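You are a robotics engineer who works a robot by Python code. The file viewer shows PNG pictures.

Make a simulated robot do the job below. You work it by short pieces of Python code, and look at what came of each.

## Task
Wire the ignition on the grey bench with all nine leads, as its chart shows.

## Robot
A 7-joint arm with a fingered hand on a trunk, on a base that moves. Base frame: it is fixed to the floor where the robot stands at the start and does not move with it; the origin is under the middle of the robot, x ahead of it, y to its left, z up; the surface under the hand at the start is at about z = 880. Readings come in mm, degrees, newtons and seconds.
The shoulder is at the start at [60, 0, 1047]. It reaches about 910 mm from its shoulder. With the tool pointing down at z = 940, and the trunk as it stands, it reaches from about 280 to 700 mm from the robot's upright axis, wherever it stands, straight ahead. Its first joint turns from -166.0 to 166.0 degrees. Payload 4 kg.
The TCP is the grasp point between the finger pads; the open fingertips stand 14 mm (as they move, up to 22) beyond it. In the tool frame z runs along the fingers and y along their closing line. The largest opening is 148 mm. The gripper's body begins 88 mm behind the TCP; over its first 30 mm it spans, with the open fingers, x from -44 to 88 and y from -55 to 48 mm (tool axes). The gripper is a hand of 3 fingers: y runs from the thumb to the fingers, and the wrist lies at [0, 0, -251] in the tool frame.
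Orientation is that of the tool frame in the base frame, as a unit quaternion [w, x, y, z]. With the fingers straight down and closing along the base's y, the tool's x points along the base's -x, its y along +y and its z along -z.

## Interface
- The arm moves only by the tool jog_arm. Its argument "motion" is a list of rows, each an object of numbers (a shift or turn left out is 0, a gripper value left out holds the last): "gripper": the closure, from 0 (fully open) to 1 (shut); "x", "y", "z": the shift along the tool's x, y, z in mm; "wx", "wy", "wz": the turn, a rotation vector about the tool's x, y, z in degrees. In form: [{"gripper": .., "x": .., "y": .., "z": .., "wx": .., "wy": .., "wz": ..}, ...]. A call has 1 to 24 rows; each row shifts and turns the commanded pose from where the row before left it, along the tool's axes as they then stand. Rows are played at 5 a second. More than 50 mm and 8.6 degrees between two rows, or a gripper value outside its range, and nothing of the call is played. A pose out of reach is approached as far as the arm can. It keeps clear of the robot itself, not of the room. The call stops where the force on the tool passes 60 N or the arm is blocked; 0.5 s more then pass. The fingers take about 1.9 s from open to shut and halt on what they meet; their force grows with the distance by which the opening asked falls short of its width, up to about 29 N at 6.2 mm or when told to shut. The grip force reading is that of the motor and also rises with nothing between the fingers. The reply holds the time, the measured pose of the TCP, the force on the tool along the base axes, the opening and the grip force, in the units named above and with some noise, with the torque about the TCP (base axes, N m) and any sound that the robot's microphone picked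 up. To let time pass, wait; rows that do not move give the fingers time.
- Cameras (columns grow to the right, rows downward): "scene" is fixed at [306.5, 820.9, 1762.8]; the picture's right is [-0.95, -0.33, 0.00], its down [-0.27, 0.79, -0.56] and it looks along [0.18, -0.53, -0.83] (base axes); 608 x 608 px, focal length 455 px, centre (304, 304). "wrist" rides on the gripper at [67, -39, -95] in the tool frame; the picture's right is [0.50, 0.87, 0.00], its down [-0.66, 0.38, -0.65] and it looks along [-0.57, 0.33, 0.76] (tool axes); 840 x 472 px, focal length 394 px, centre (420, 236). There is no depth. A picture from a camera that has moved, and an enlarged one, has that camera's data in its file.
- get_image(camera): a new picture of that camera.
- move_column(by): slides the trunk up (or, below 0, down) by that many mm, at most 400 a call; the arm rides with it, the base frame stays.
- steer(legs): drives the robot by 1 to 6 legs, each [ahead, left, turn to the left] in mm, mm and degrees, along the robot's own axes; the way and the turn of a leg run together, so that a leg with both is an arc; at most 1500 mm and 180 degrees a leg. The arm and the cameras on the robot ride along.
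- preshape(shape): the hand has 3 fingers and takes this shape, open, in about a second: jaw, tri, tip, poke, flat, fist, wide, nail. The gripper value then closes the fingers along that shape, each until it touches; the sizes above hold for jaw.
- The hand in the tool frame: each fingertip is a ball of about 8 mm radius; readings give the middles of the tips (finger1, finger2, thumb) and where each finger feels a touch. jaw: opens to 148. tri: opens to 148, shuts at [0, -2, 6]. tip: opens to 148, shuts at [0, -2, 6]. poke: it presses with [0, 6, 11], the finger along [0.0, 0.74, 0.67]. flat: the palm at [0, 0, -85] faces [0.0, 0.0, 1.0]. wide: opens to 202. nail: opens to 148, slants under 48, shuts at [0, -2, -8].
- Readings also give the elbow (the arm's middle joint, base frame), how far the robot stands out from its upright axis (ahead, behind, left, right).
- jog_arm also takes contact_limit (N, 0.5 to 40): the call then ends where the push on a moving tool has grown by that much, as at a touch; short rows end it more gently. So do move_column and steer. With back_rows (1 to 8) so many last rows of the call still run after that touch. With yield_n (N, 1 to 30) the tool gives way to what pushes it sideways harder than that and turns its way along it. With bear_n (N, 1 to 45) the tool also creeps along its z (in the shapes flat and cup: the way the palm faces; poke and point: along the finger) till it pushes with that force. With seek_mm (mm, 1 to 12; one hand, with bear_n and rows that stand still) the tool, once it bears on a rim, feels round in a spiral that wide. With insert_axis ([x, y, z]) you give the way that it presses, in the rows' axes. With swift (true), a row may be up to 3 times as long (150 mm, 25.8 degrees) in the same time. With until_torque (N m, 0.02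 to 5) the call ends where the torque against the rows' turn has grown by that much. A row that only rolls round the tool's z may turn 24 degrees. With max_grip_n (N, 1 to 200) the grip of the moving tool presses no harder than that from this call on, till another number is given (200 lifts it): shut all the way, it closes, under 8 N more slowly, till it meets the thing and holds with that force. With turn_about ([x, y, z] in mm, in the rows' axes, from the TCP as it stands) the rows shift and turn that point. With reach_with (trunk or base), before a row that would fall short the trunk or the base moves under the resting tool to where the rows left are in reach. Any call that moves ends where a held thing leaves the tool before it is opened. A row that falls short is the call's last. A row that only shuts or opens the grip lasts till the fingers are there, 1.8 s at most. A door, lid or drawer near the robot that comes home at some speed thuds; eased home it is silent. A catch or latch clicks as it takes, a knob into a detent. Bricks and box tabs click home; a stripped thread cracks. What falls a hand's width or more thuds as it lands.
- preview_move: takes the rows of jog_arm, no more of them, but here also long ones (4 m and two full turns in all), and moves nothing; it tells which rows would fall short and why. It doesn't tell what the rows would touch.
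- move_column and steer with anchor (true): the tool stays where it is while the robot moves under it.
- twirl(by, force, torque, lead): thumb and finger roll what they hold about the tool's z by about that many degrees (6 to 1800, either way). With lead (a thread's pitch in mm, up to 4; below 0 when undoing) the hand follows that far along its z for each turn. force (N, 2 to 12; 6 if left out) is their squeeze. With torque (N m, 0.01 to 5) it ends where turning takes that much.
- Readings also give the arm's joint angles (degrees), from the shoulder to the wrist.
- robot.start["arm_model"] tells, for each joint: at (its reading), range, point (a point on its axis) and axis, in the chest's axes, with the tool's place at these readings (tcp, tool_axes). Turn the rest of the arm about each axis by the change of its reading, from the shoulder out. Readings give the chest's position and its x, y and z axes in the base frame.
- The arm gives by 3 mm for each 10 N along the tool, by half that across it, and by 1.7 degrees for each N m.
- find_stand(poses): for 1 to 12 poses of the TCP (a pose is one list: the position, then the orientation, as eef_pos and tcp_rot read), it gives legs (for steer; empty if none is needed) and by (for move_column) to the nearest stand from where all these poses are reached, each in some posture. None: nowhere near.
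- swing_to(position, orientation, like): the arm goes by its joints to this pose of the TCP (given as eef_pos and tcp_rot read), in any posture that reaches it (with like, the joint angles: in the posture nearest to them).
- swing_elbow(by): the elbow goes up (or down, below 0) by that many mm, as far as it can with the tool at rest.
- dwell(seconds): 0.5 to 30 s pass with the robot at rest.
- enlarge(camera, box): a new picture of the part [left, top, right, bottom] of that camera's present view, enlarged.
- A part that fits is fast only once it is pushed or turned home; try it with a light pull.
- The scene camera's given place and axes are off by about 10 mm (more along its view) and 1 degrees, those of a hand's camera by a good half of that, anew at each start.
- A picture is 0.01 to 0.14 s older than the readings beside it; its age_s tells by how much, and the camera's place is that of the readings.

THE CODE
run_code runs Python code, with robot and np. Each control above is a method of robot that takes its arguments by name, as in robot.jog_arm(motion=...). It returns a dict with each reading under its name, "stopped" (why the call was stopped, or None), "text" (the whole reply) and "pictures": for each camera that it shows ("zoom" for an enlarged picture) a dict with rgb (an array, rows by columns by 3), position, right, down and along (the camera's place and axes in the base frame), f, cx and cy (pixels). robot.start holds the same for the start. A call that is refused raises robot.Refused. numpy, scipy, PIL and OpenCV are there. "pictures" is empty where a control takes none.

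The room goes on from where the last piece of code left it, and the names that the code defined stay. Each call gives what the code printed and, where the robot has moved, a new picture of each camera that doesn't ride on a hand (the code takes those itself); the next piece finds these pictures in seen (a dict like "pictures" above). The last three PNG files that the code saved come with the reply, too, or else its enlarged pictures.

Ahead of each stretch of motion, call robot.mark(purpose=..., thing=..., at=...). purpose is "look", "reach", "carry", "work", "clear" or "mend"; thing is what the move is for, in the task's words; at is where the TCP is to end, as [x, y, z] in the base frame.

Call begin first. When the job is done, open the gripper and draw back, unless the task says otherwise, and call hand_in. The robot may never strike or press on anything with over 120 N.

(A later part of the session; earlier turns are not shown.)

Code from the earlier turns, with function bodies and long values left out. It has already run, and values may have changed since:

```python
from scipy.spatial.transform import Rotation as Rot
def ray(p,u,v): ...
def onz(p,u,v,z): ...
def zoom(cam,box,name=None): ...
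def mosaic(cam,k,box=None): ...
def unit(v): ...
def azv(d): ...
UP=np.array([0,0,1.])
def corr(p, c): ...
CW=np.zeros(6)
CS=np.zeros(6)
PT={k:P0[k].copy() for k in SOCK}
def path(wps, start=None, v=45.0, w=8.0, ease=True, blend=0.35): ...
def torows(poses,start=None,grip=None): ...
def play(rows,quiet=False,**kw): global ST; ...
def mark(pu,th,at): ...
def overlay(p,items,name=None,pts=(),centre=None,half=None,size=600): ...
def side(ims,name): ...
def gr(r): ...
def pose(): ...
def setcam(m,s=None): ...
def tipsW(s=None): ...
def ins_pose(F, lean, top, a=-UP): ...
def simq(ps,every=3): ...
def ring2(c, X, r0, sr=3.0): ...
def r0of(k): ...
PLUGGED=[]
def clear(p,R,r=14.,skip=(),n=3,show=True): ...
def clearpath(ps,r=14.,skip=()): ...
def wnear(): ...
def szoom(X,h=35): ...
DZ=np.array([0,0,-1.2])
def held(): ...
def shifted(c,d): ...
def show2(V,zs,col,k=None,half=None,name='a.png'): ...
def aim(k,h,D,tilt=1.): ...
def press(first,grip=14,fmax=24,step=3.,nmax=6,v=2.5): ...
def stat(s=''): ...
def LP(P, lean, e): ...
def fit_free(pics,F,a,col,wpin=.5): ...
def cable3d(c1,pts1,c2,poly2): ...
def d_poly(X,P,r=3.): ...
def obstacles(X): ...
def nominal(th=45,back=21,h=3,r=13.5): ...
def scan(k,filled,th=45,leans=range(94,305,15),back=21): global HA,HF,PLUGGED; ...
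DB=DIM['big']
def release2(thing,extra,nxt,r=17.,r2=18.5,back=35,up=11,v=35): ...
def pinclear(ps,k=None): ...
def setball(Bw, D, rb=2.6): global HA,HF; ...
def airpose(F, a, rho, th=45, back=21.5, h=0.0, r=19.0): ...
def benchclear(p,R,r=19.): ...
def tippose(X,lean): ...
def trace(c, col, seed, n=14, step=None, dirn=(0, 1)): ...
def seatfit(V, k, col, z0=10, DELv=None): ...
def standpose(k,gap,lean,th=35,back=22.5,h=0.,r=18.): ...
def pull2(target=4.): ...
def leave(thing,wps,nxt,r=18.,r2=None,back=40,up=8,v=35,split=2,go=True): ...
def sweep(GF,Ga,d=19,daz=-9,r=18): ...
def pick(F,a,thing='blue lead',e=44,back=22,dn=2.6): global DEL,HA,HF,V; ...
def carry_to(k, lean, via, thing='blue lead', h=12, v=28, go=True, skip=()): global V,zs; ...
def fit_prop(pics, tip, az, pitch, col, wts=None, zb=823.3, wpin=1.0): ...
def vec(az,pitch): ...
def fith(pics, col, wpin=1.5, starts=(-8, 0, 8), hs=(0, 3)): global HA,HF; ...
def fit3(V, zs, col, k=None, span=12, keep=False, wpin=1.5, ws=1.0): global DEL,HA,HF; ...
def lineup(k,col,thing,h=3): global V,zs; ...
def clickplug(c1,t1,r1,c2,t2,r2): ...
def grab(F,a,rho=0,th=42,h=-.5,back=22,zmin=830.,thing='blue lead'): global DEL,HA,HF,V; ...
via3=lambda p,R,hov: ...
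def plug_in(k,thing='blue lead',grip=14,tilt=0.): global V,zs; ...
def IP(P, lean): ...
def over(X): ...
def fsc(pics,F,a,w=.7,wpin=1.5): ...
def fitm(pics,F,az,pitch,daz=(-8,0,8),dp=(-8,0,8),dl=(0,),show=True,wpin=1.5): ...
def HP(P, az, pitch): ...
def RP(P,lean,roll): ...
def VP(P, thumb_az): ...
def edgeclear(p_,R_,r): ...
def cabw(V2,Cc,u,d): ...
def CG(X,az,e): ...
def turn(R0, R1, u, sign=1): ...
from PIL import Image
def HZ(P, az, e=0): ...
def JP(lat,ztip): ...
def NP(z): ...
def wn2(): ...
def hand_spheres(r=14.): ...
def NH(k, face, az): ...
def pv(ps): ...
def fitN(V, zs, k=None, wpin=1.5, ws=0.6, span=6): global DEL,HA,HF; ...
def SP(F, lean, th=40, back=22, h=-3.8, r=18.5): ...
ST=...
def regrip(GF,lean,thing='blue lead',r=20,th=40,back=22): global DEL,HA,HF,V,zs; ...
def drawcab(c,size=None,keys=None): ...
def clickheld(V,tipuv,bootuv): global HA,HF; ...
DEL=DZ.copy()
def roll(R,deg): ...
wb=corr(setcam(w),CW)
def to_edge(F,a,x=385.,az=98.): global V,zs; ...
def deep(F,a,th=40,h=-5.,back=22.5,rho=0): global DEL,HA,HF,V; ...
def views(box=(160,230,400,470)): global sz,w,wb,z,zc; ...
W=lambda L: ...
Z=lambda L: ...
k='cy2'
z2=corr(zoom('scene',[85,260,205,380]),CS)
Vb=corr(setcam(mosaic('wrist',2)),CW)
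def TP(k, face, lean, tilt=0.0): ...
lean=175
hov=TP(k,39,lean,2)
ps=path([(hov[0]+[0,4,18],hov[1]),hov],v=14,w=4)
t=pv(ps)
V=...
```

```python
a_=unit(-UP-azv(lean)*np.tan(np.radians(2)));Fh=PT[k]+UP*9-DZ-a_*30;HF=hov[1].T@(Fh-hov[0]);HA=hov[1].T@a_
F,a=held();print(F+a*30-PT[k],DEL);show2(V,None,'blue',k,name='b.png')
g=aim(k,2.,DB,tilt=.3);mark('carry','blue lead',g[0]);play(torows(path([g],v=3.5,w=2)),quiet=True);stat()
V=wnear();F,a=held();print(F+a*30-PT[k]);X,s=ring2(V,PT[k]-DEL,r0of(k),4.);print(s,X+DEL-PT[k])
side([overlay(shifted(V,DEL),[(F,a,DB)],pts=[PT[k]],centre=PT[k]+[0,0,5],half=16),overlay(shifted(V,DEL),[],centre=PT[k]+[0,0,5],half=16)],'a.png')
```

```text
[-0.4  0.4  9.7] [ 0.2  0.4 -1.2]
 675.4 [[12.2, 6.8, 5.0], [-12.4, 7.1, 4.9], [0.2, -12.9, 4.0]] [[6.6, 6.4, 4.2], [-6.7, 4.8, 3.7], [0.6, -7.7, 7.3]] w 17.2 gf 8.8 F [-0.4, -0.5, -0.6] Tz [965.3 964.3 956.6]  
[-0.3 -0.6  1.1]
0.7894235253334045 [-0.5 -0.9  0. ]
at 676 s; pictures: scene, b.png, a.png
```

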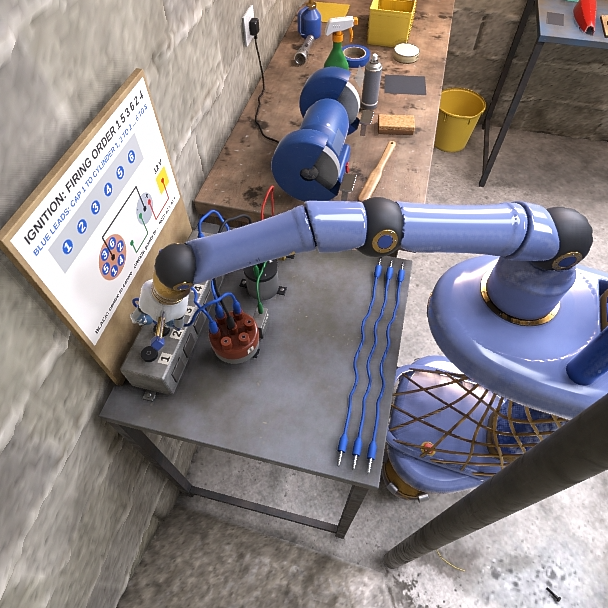

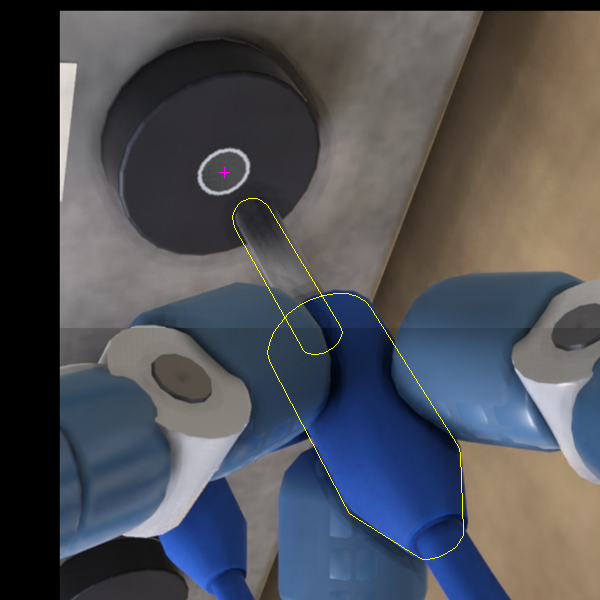

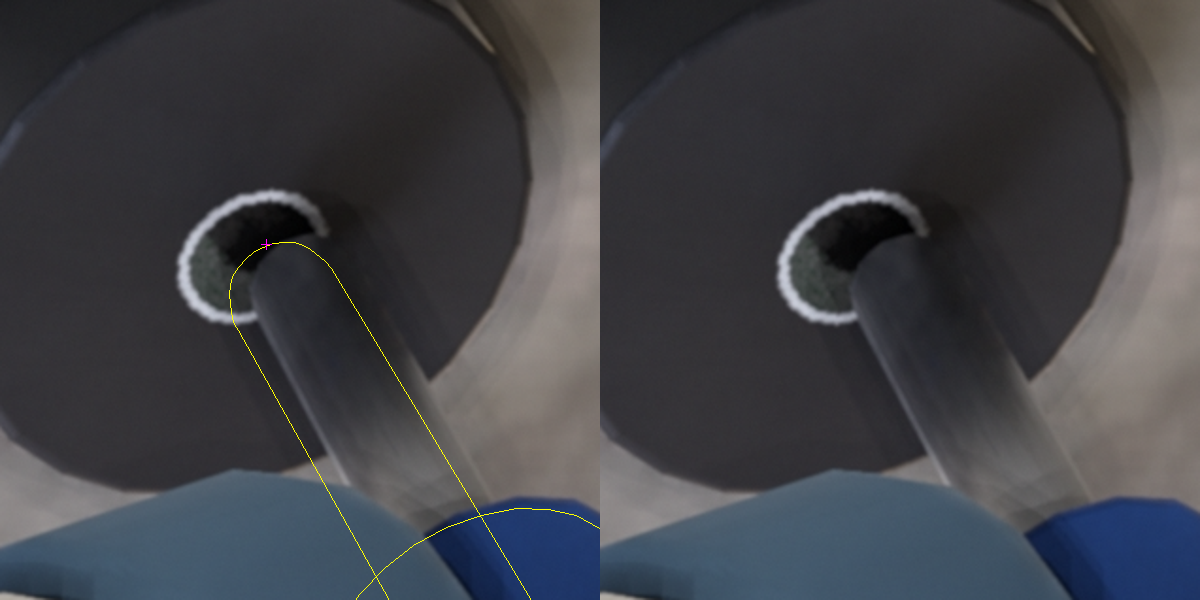

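```python
p,R=pose();d=np.array([-1.5,-.9,0]);ps=[(p+d,R)]+[(p+d-[0,0,z_],R) for z_ in(1.2,2.8,4.8,7.2,10,13)]
mark('work','blue lead',p+d-[0,0,31]);r_=play(torows(ps),quiet=True,contact_limit=4.5);stat('in');print(pose()[0]-p)
V=wnear();side([overlay(shifted(V,DEL),[],centre=PT[k]+[0,0,18],half=36),overlay(shifted(V,DEL),[],centre=PT[k]+[0,0,5],half=16)],'a.png')
```

```text
in 678.4 [[13.1, 6.9, 4.6], [-11.6, 6.8, 5.4], [-0.4, -12.1, 4.4]] [[8.2, 5.1, 4.4], [-7.4, 5.2, 4.2], [1.1, -7.0, 6.2]] w 17.2 gf 8.6 F [0.4, 0.1, 4.7] Tz [954.7 952.8 945.5]  
[ -2.   -0.4 -11.1]
at 679 s; pictures: scene, a.png
```

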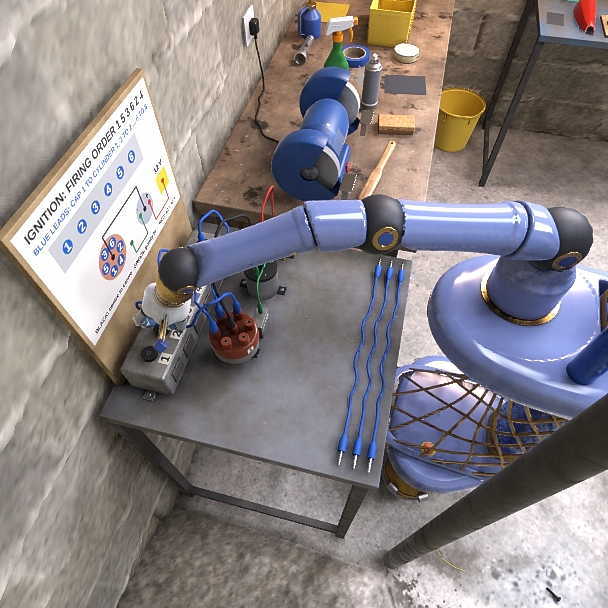

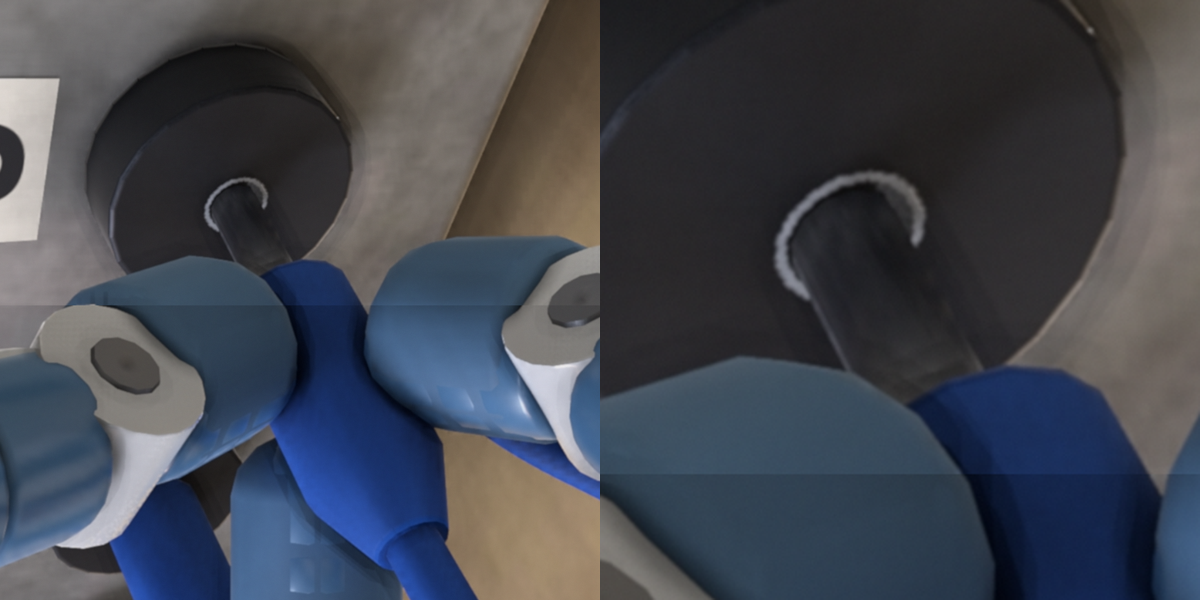

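```python
ok=press(21,v=3.5,grip=14,nmax=4,fmax=22);stat()
if ok: pull2();PLUGGED.append(k)
V=wnear();Image.fromarray(V['rgb']).resize((540,607)).save('a.png');views((110,250,270,410));print(ok,ST['joint angles'])
```

```text
down 16.8 F [0.4, 0.2, 11.6] gf 14.5  
  down 15.6 F [-0.7, 0.6, 16.7] gf 14.0  
  down 16.2 F [0.0, -0.3, 18.8] gf 14.7  
  down 19.4 F [-1.4, -0.5, 22.3] gf 14.8  
 682.0 [[12.6, 9.4, 5.4], [-10.1, 8.0, 4.5], [0.2, -9.2, 2.1]] [[8.7, 6.5, 3.6], [-6.2, 7.3, 4.6], [0.9, -4.6, 3.6]] w 18.1 gf 14.8 F [-1.4, -0.5, 22.3] Tz [935.8 934.8 929.3]  
False [-21.7, 73.8, 17.9, 32.9, 141.6, -53.5, -127.7]
at 682 s; pictures: scene, a.png, b.png, c.png
```

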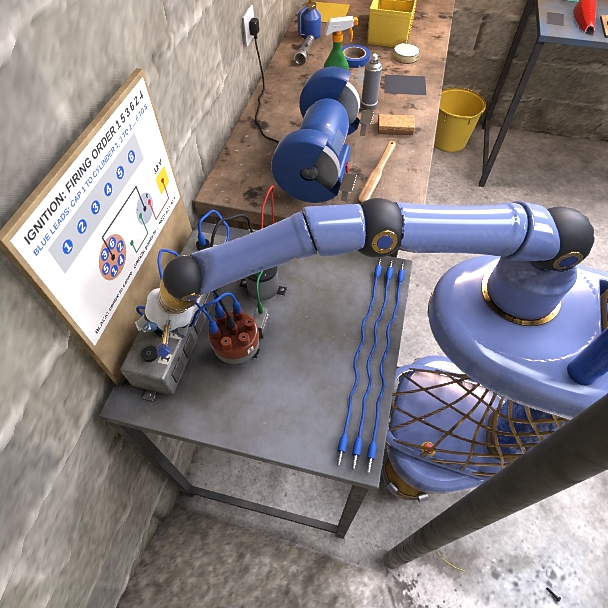

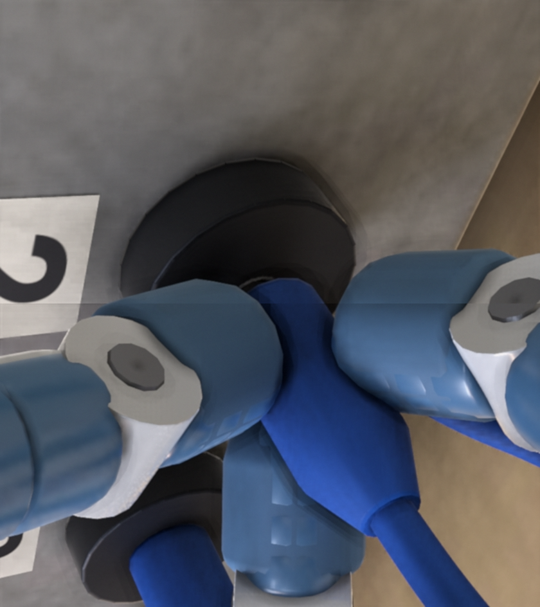

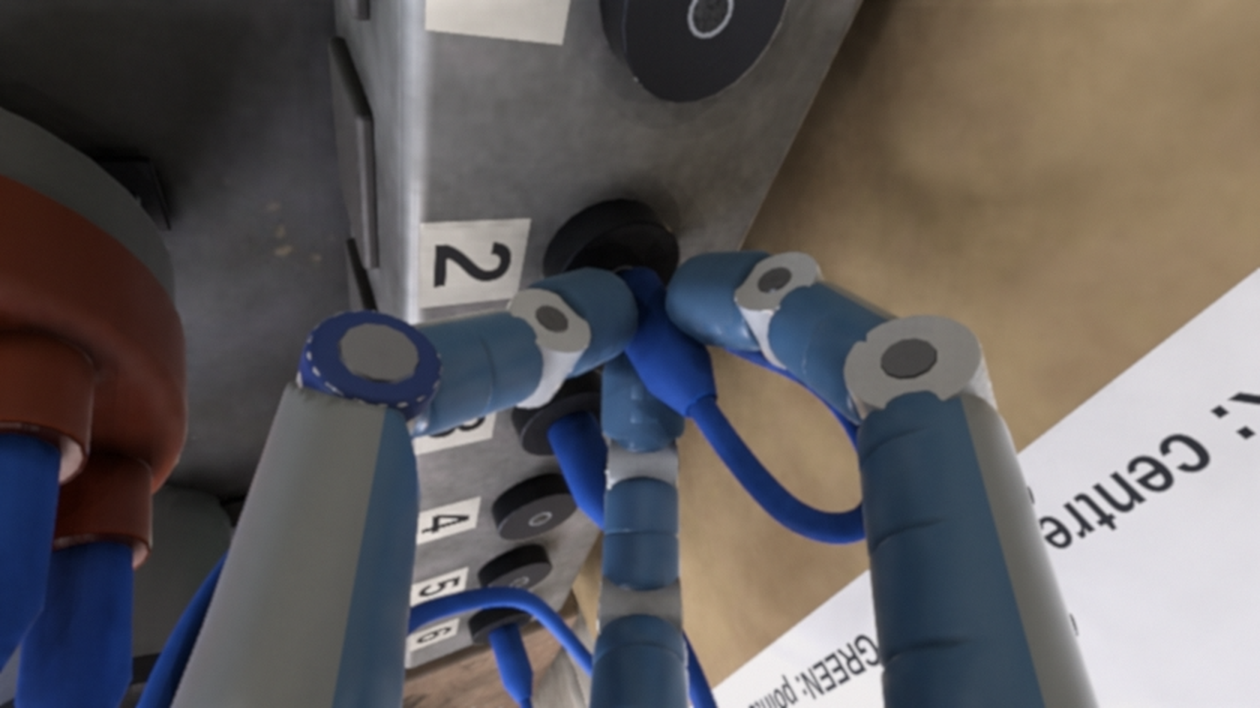

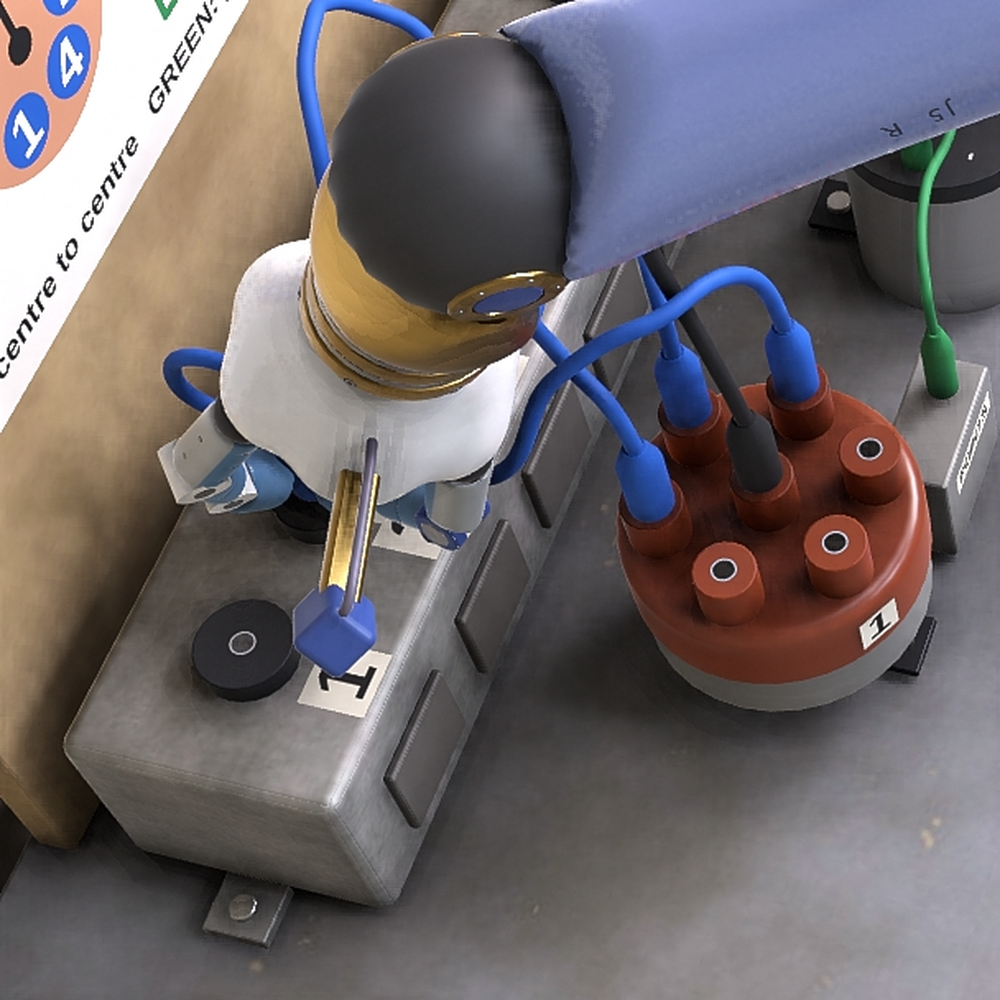

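```python
p,R=pose();V0=V;seatfit(V,k,'blue')
for u in W([(850,425),(800,385),(760,362),(722,348),(215,575),(150,700)]): print([(onz(wb,*u,h_)-PT[k]).round()[:2].tolist() for h_ in(919,925,935,950,965)])
print(tipsW()-PT[k])
Vb=corr(setcam(mosaic('wrist',4,[340,150,550,386])),CW);I=np.clip((Vb['rgb']/255.)**.6*255,0,255).astype(np.uint8);Image.fromarray(I).save('a.png')
play(torows([(p+[0,0,3],R),(p+[0,0,5],R)]),quiet=True);stat('eased')
```

```text
face above socket 3.75 score 0.45
[[170.0, -101.0], [154.0, -88.0], [125.0, -67.0], [83.0, -36.0], [41.0, -5.0]]
[[100.0, -55.0], [88.0, -46.0], [68.0, -30.0], [38.0, -7.0], [8.0, 17.0]]
[[66.0, -36.0], [57.0, -28.0], [40.0, -15.0], [16.0, 6.0], [-8.0, 26.0]]
[[44.0, -26.0], [35.0, -19.0], [22.0, -6.0], [1.0, 12.0], [-19.0, 31.0]]
[[-93.0, -93.0], [-92.0, -81.0], [-90.0, -61.0], [-87.0, -31.0], [-85.0, -1.0]]
[[-118.0, -168.0], [-116.0, -151.0], [-111.0, -123.0], [-104.0, -80.0], [-97.0, -37.0]]
[[  6.5   9.1  21.2]
 [  0.6 -12.8  20.1]
 [-13.4   0.6  14.7]]
eased 682.8 [[12.6, 9.4, 5.4], [-10.1, 8.0, 4.5], [0.2, -9.2, 2.1]] [[9.1, 6.9, 3.9], [-6.4, 7.3, 3.9], [1.6, -4.6, 3.6]] w 17.9 gf 14.6 F [0.3, -0.5, 14.8] Tz [937.7 936.7 931.3]
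at 683 s; pictures: scene, a.png
```

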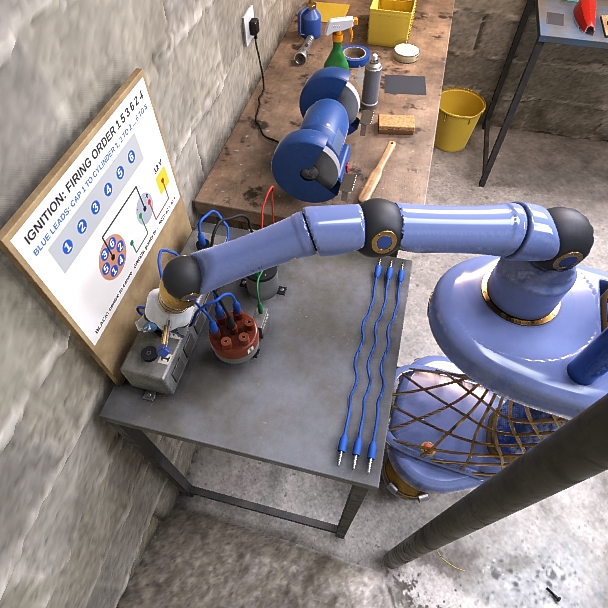

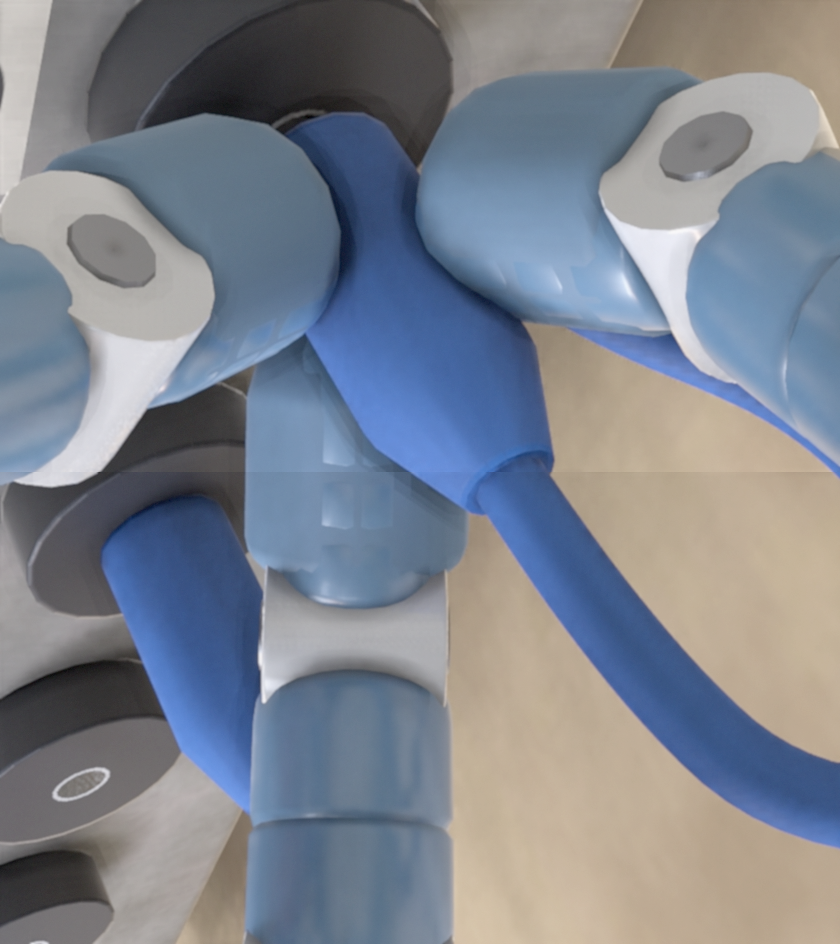

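```python
p,R=pose();mark('mend','blue lead',p+[0,0,14]);play(torows([(p+[0,0,z_],R) for z_ in(4,9,14,17)]),quiet=True);stat('up')
Vb=corr(setcam(mosaic('wrist',4,[315,100,525,336])),CW);I=np.clip((Vb['rgb']/255.)**.6*255,0,255).astype(np.uint8);Image.fromarray(I).save('a.png');seatfit(Vb,k,'blue');views((110,250,270,410))
```

```text
up 683.7 [[14.3, 7.1, 5.6], [-10.8, 5.6, 5.1], [-0.3, -10.7, 3.4]] [[9.4, 5.4, 3.9], [-5.9, 5.1, 4.4], [1.9, -6.1, 6.5]] w 16.5 gf 13.8 F [3.9, -1.5, -8.1] Tz [938.9 937.5 932.1]  
face above socket 4.75 score 0.39
at 684 s; pictures: scene, a.png, b.png, c.png
```

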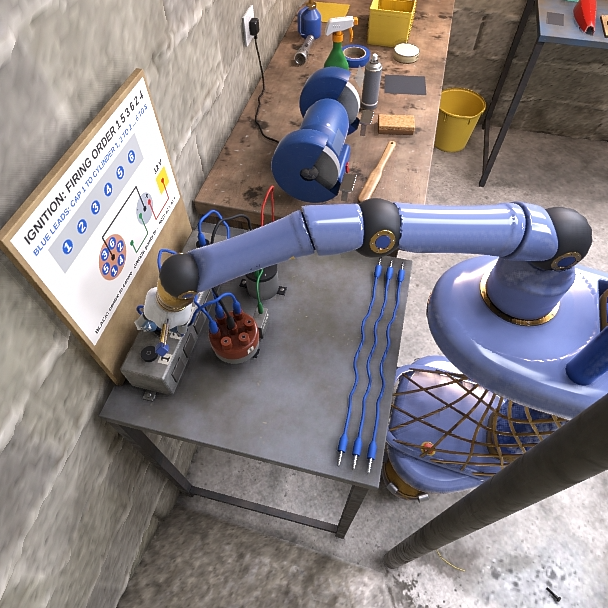

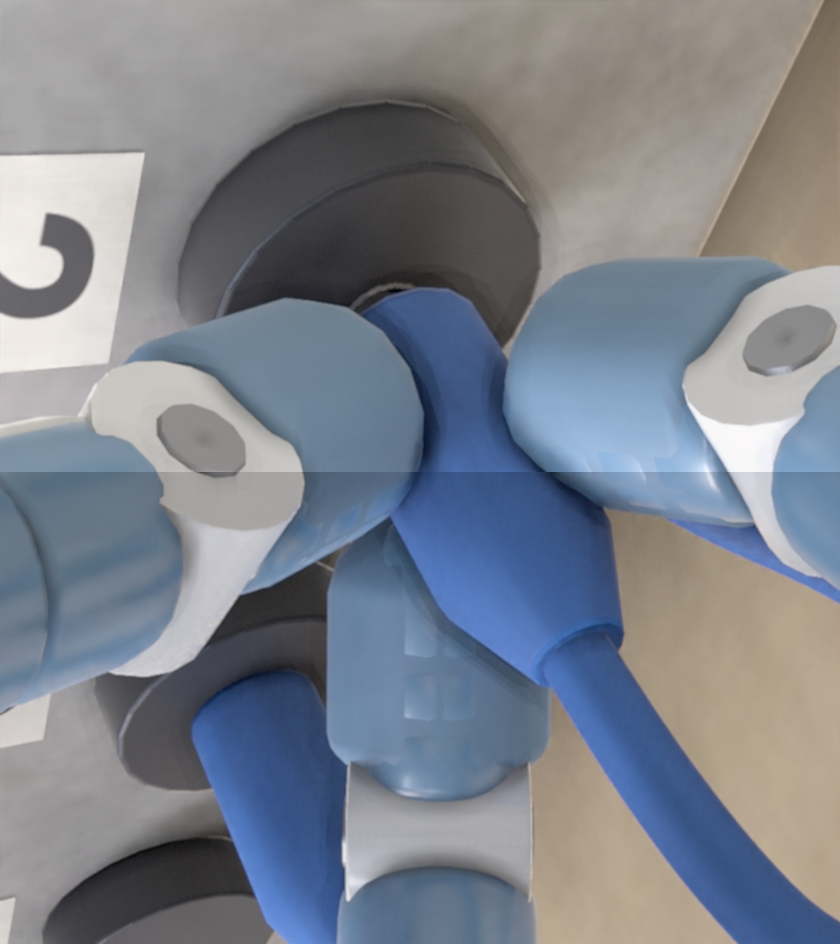

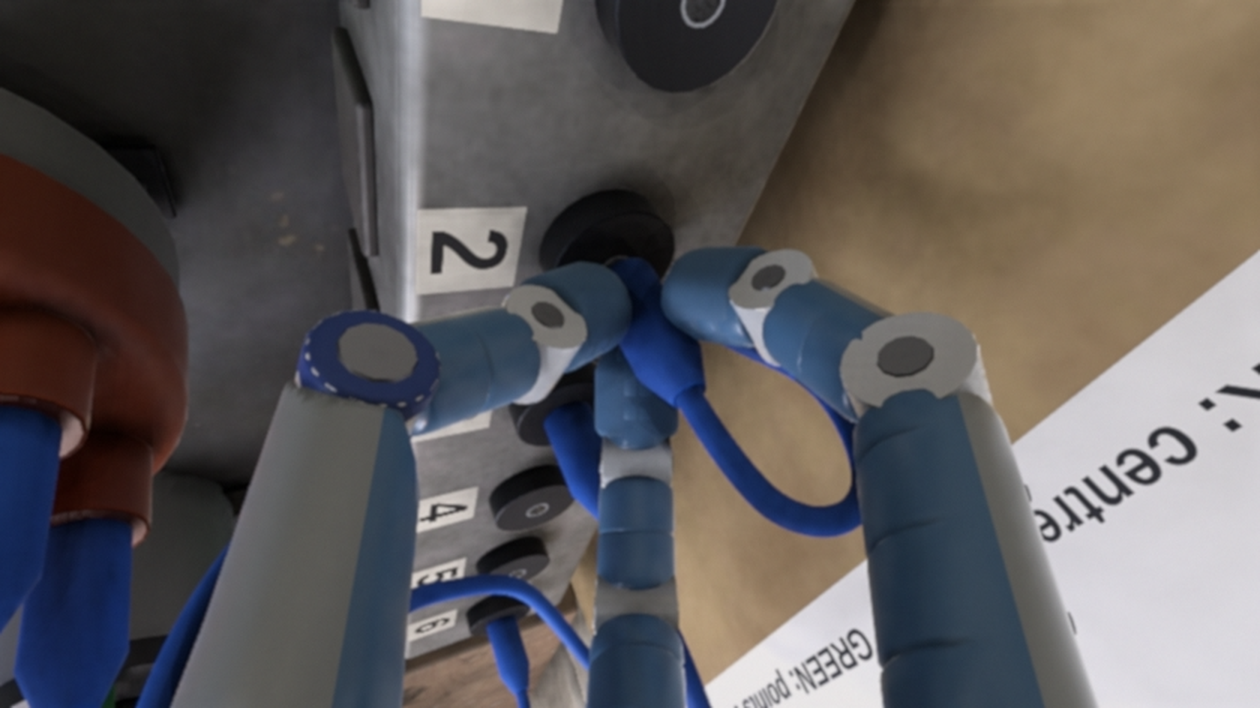

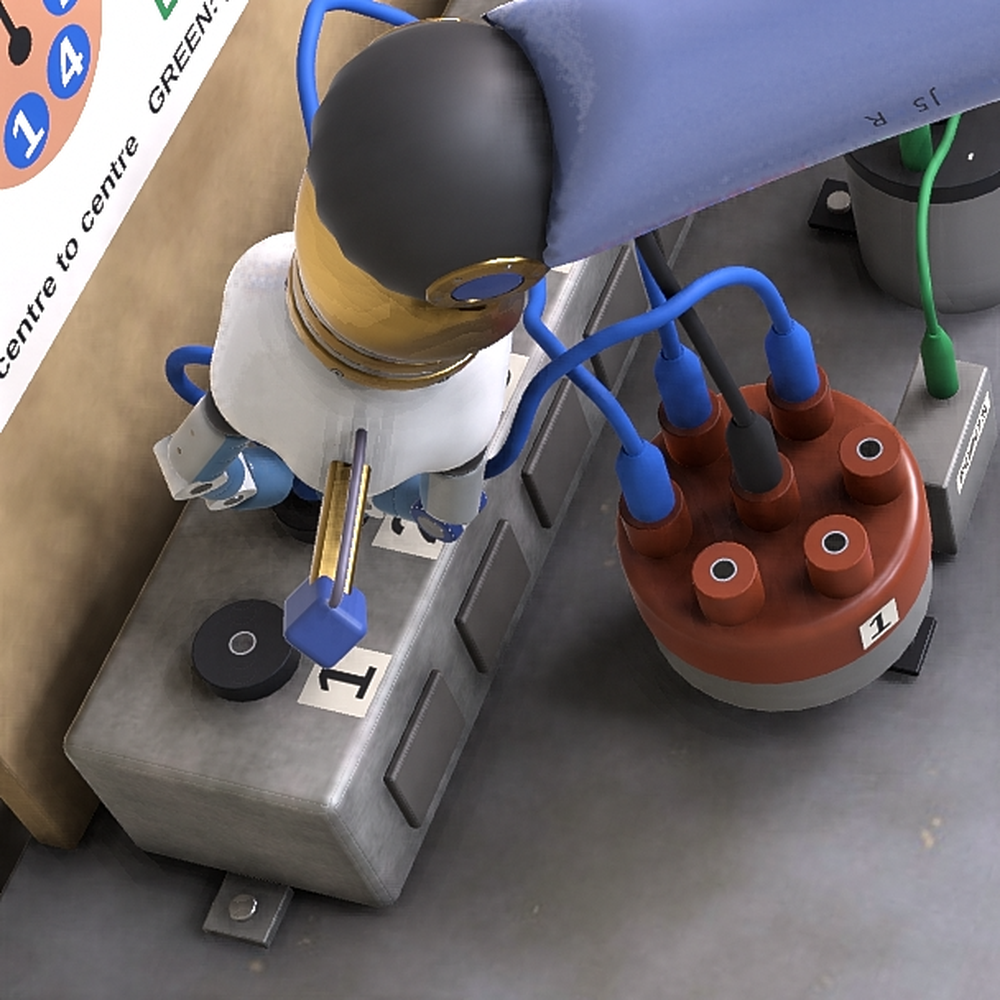

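```python
p,R=pose();play(torows([(p+[0,0,z_],R) for z_ in(3,6,9,11)])+[dict()],quiet=True);stat('up')
Vb=corr(setcam(mosaic('wrist',4,[315,100,525,336])),CW);I=np.clip((Vb['rgb']/255.)**.6*255,0,255).astype(np.uint8);Image.fromarray(I).save('a.png');seatfit(Vb,k,'blue');views((110,250,270,410))
```

```text
up 685.2 [[13.2, 7.3, 4.3], [-11.2, 4.6, 5.1], [-0.3, -10.7, 3.4]] [[9.0, 5.1, 4.4], [-6.1, 4.6, 3.5], [1.5, -7.1, 5.7]] w 15.5 gf 13.6 F [0.4, 0.0, 0.6] Tz [955.8 952.7 947.7]  
face above socket 19.25 score 0.4
at 685 s; pictures: scene, a.png, b.png, c.png
```

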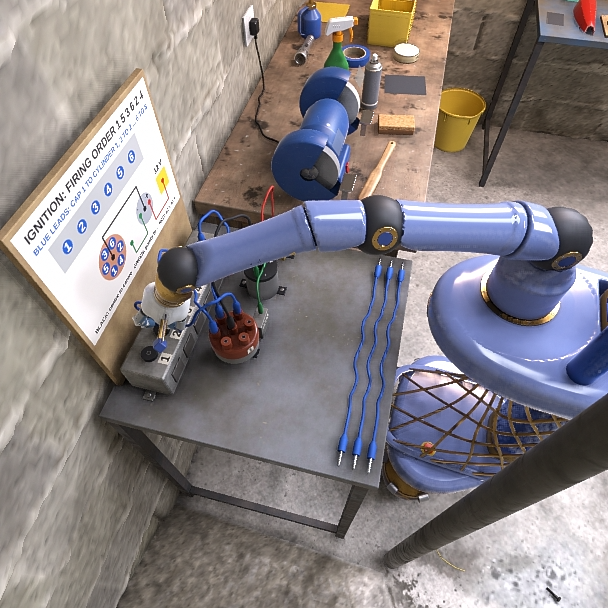

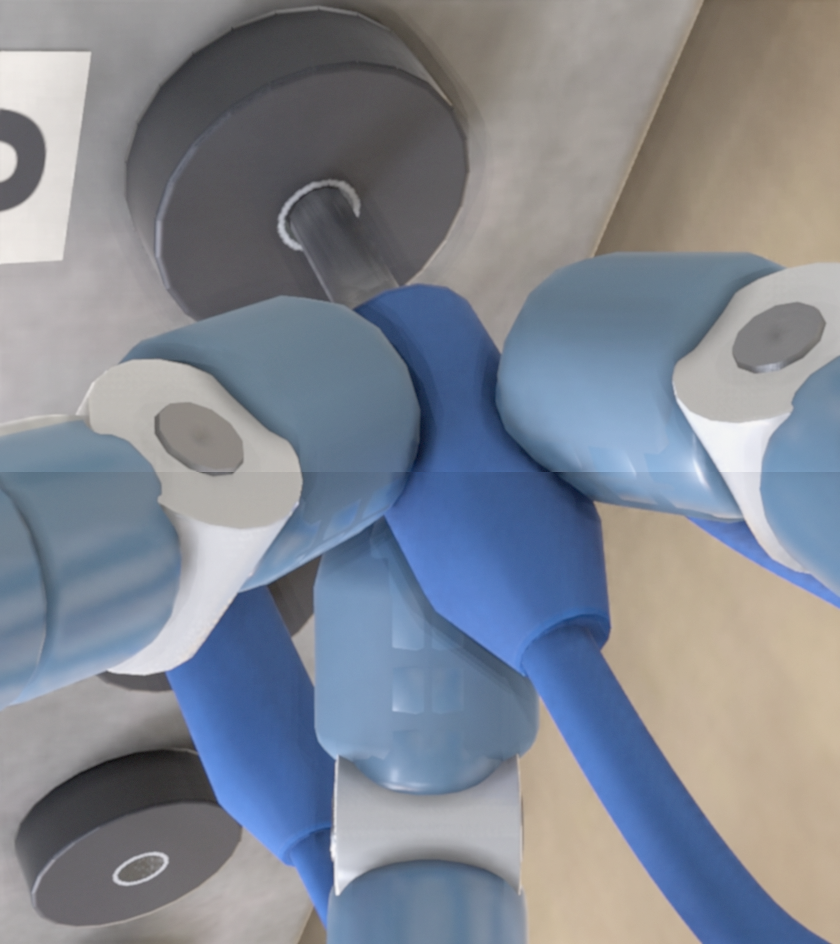

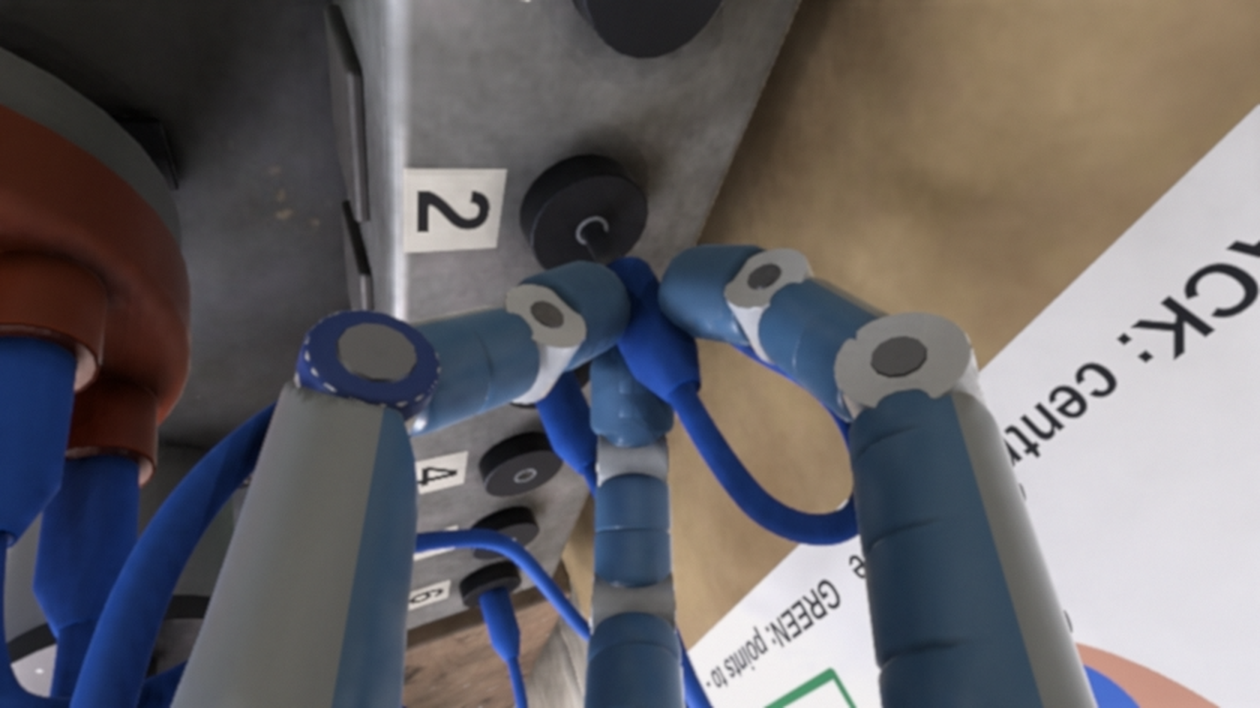

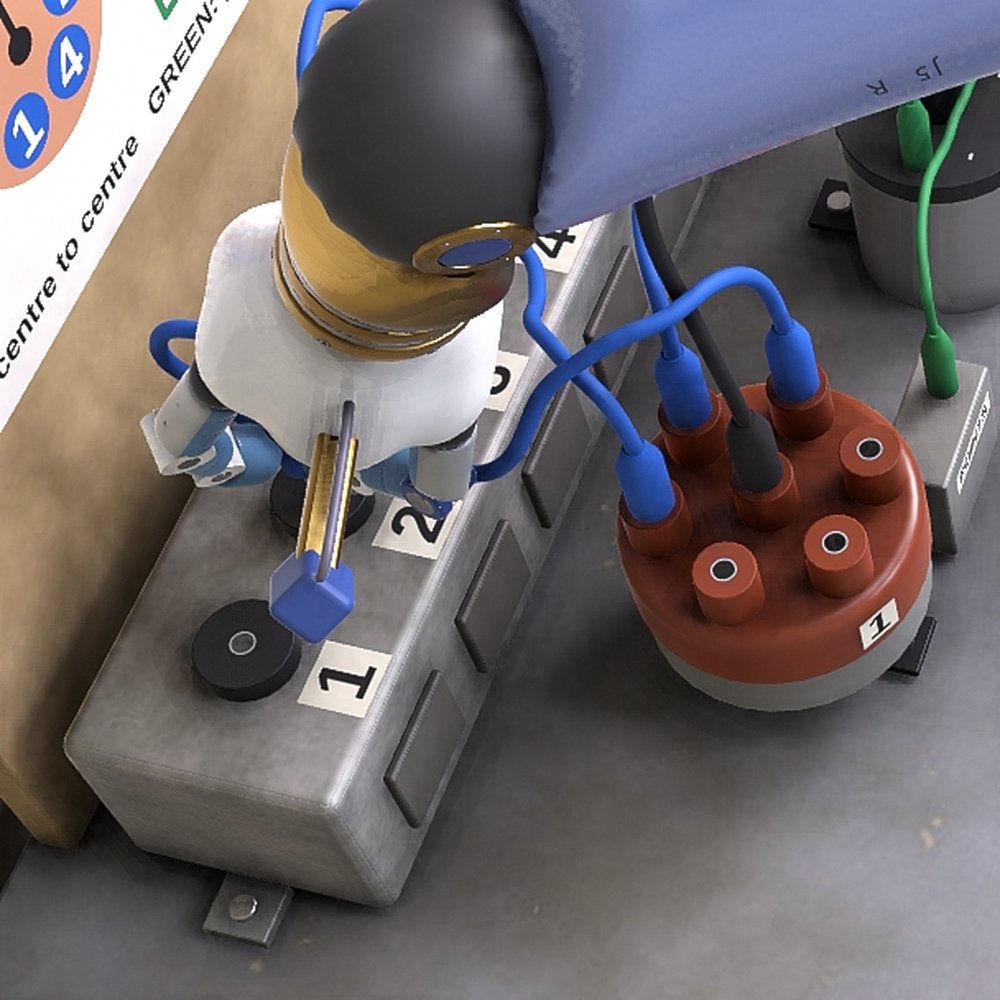

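```python
p,R=pose();play(torows([(p-[0,0,4],R),(p-[0,0,8],R)]),quiet=True);stat('deeper')
p,R=pose();play([dict(gripper=gr(17.5)),dict(),dict()],quiet=True);stat('open');V=wnear();h0=seatfit(V,k,'blue')
p,R=pose();T=tipsW();up_=PT[k][2]+1.2+h0+27.5-T[:2,2].mean();print('rise',up_, (T[0]+T[1])/2-PT[k])
```

```text
deeper 686.1 [[13.2, 7.3, 4.3], [-10.7, 5.6, 4.8], [0.1, -9.4, 2.3]] [[9.1, 5.3, 4.1], [-6.1, 4.2, 4.3], [1.4, -6.3, 5.1]] w 15.8 gf 14.1 F [-0.8, -0.7, 5.3] Tz [950.7 948.4 944.2]  
open 687.6 [[15.0, 8.8, 5.5], [-15.2, 9.2, 6.1], [0.0, -17.3, 5.7]] [[9.2, 5.8, 4.0], None, None] w 20.1 gf 0.0 F [-0.4, -0.4, 0.2] Tz [949.9 948.2 937.1]  
face above socket 15.25 score 0.57
rise 9.58413568701451 [ 4.7 -2.  34.4]
at 688 s; pictures: scene, 1734_zoom.png, 1735_zoom.png
```

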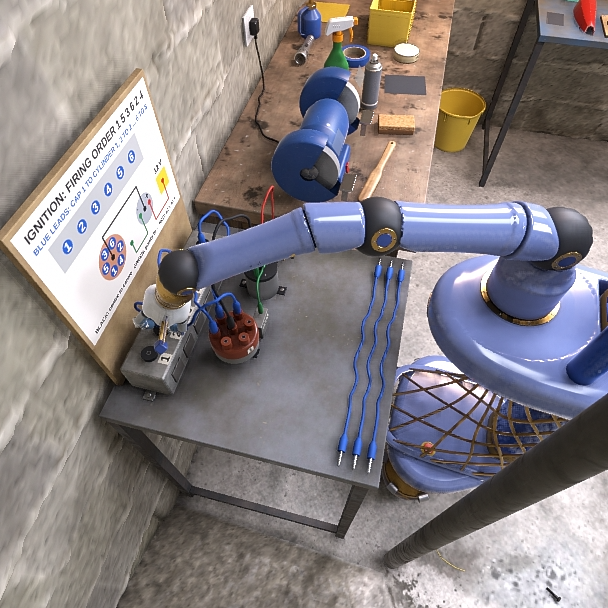

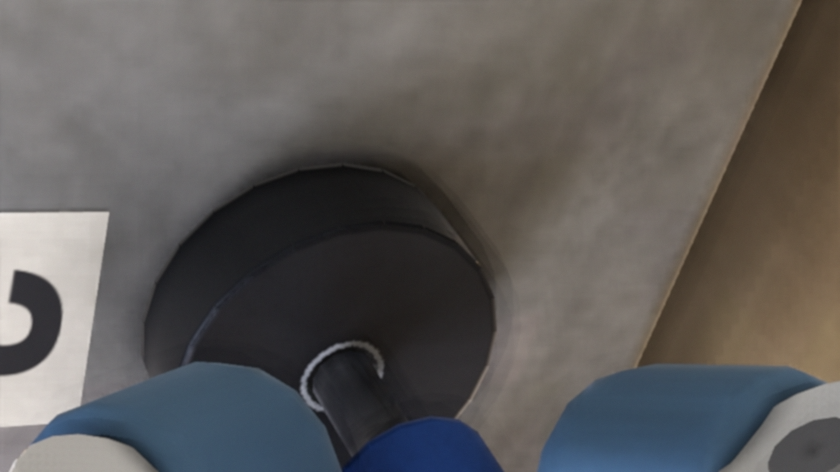

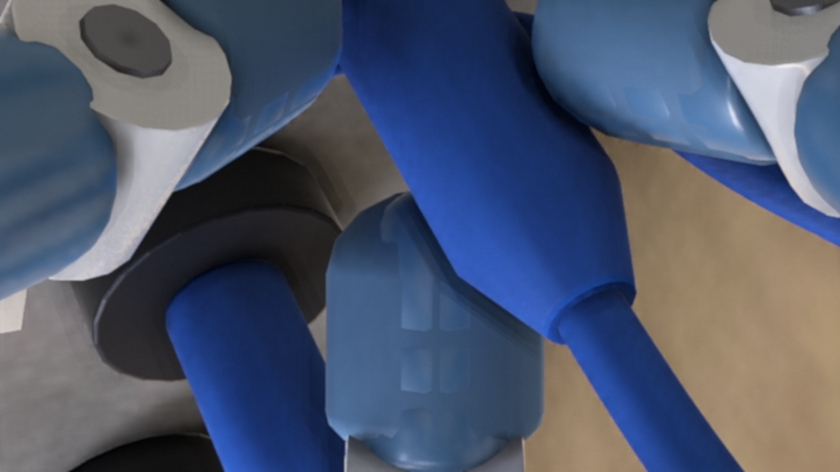

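```python
Vs=shifted(V,DEL)
for u in((338,472+62),(525,472+22),(690,472+155)):
    o,d=ray(Vs,*u);print([((o+d*((PT[k][1]+dy-o[1])/d[1]))-PT[k]-[0,0,h0]).round(1).tolist() for dy in(-7,-11,-16)])
p,R=pose();play(torows([(p+[-.5,.8,4],R),(p+[-1,1.2,8.5],R)])+[dict()],quiet=True);stat('risen')
V=wnear();h0=seatfit(V,k,'blue');Image.fromarray(np.clip((V['rgb']/255.)**.6*255,0,255).astype(np.uint8)).save('a.png');T=tipsW();print((T[0]+T[1])/2-PT[k]-[0,0,h0+1.2])
```

```text
[[-3.1, -7.0, -2.1], [-0.0, -11.0, -6.2], [3.9, -16.0, -11.3]]
[[20.9, -7.0, -6.5], [25.1, -11.0, -10.7], [30.3, -16.0, -16.1]]
[[29.9, -7.0, 13.8], [34.5, -11.0, 10.5], [40.2, -16.0, 6.2]]
risen 688.4 [[15.0, 8.8, 5.5], [-15.2, 9.2, 6.1], [0.3, -17.3, 5.4]] [None, None, None] w 19.6 gf 0.1 F [-0.3, 0.7, 0.9] Tz [956.7 954.9 944.1]  
face above socket 16.25 score 0.34
[ 3.9 -1.3 23.7]
at 688 s; pictures: scene, a.png
```

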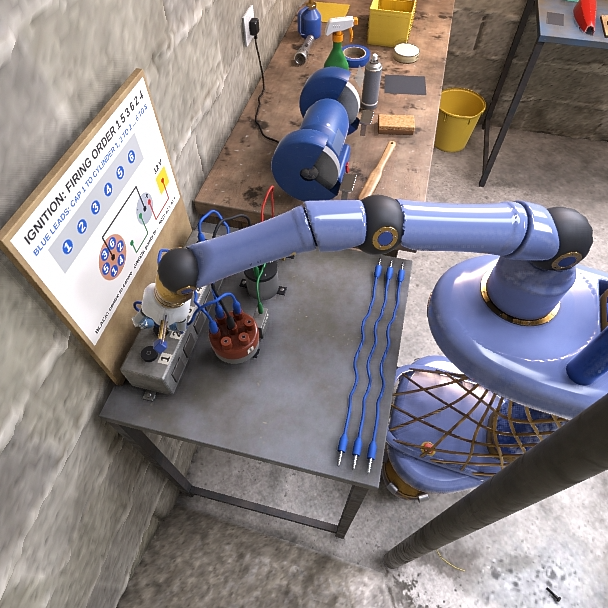

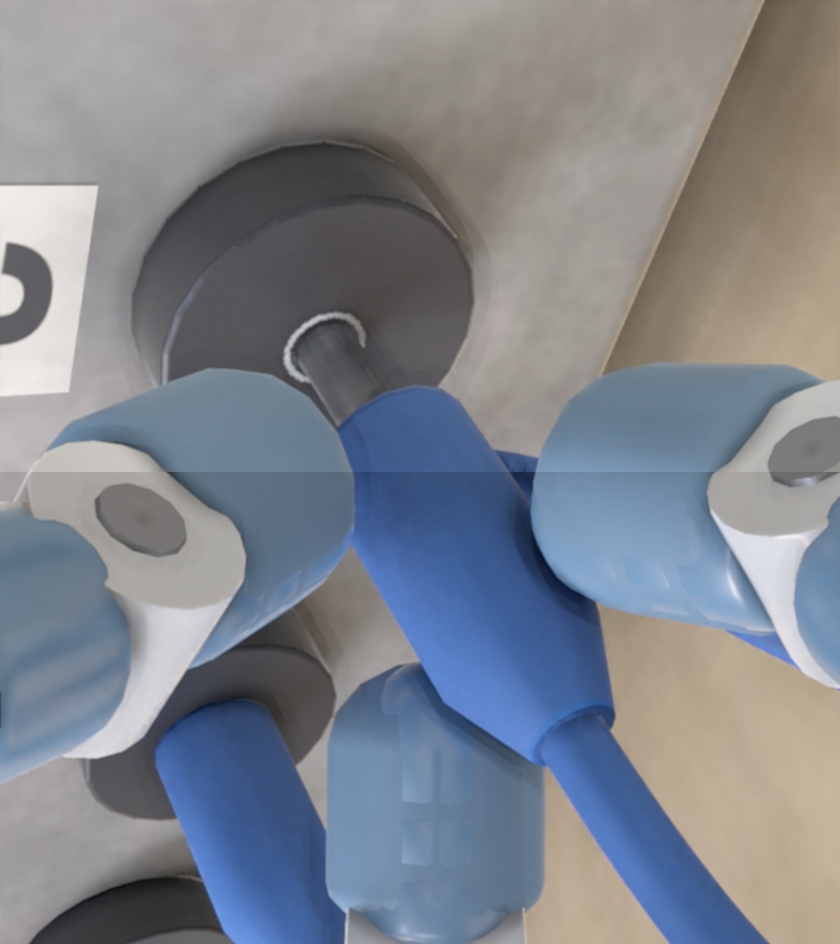

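```python
def about(P,R,deg,dz=0.,C=None):
    C=(PT[k]-DEL) if C is None else C;Q=Rot.from_rotvec([0,0,np.radians(deg)]).as_matrix();return C+Q@(P-C)+[0,0,dz],Q@R
p,R=pose();print(tipsW()-PT[k]-[0,0,17])
wps=[about(p,R,-7,-7),about(p,R,-6,-14),about(p,R,34,-14),about(p,R,38,-6),about(p,R,38,2.5)]
ps=path(wps,v=5,w=6,blend=.25);clearpath(ps,18.5,skip=('plug '+k,));simq(ps,4);t=pv(ps);print(t)
if 'every row' in t:
    mark('mend','blue lead',ps[-1][0]);r_=play(torows(ps,grip=gr(19)),quiet=True,contact_limit=6);stat('swung')
    V=wnear();h0=seatfit(V,k,'blue');Image.fromarray(np.clip((V['rgb']/255.)**.6*255,0,255).astype(np.uint8)).save('a.png');T=tipsW();print((T[0]+T[1])/2-PT[k]-[0,0,h0+1.2])
    views((130,280,230,380))
```

```text
[[  6.4  13.5  25. ]
 [  1.4 -16.2  23.3]
 [-19.    4.   12.5]]
clearance [16, 14, 10, 8, 8, 7, 5, 3, 4, 6, 7, 7, 7, 8, 8]
[(3.4, 'cable blue3', 'f2-mid'), (7.5, 'tcy2', 'thumb-tip'), (16.7, 'plug cy3', 'f2-mid')]
[749.8 452.  954.5] [ -22.   74.   19.   29.  141.  -58. -127.] 0.0 elbow [ 352.7  308.9 1206.1] wrist [ 635.   468.1 1177.1] cam [ 688.  532. 1024.]
[749.9 451.5 942.8] [ -20.   72.   20.   35.  141.  -53. -131.] 0.0 elbow [ 355.4  297.6 1216.4] wrist [ 634.2  457.4 1165.5] cam [ 681.4  525.7 1012.3]
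[750.1 449.  942.8] [ -11.   69.   30.   45.  142.  -45. -156.] 0.0 elbow [ 365.3  252.4 1236.4] wrist [ 641.   409.7 1165.5] cam [ 658.2  490.9 1012.3]
[750.3 447.6 954.6] [  -5.   72.   43.   43.  137.  -49. -172.] 0.0 elbow [ 373.2  226.5 1227.4] wrist [ 652.5  385.6 1177.2] cam [ 651.5  468.6 1024.1]
[750.3 447.6 959.3] [  -5.   71.   44.   43.  137.  -49. -172.] 0.0 elbow [ 372.8  226.3 1229.1] wrist [ 652.5  385.6 1182. ] cam [ 651.5  468.6 1028.8]
every row is in reach
swung 691.9 [[15.6, 10.4, 6.6], [-16.4, 9.8, 6.2], [-0.6, -19.1, 6.2]] [None, None, None] w 22.4 gf 0.1 F [0.3, 0.3, -1.7] Tz [959.7 958.1 945.7]  
face above socket 15.0 score 0.4
[ 3.5  1.7 28. ]
at 692 s; pictures: scene, a.png, b.png, c.png
```

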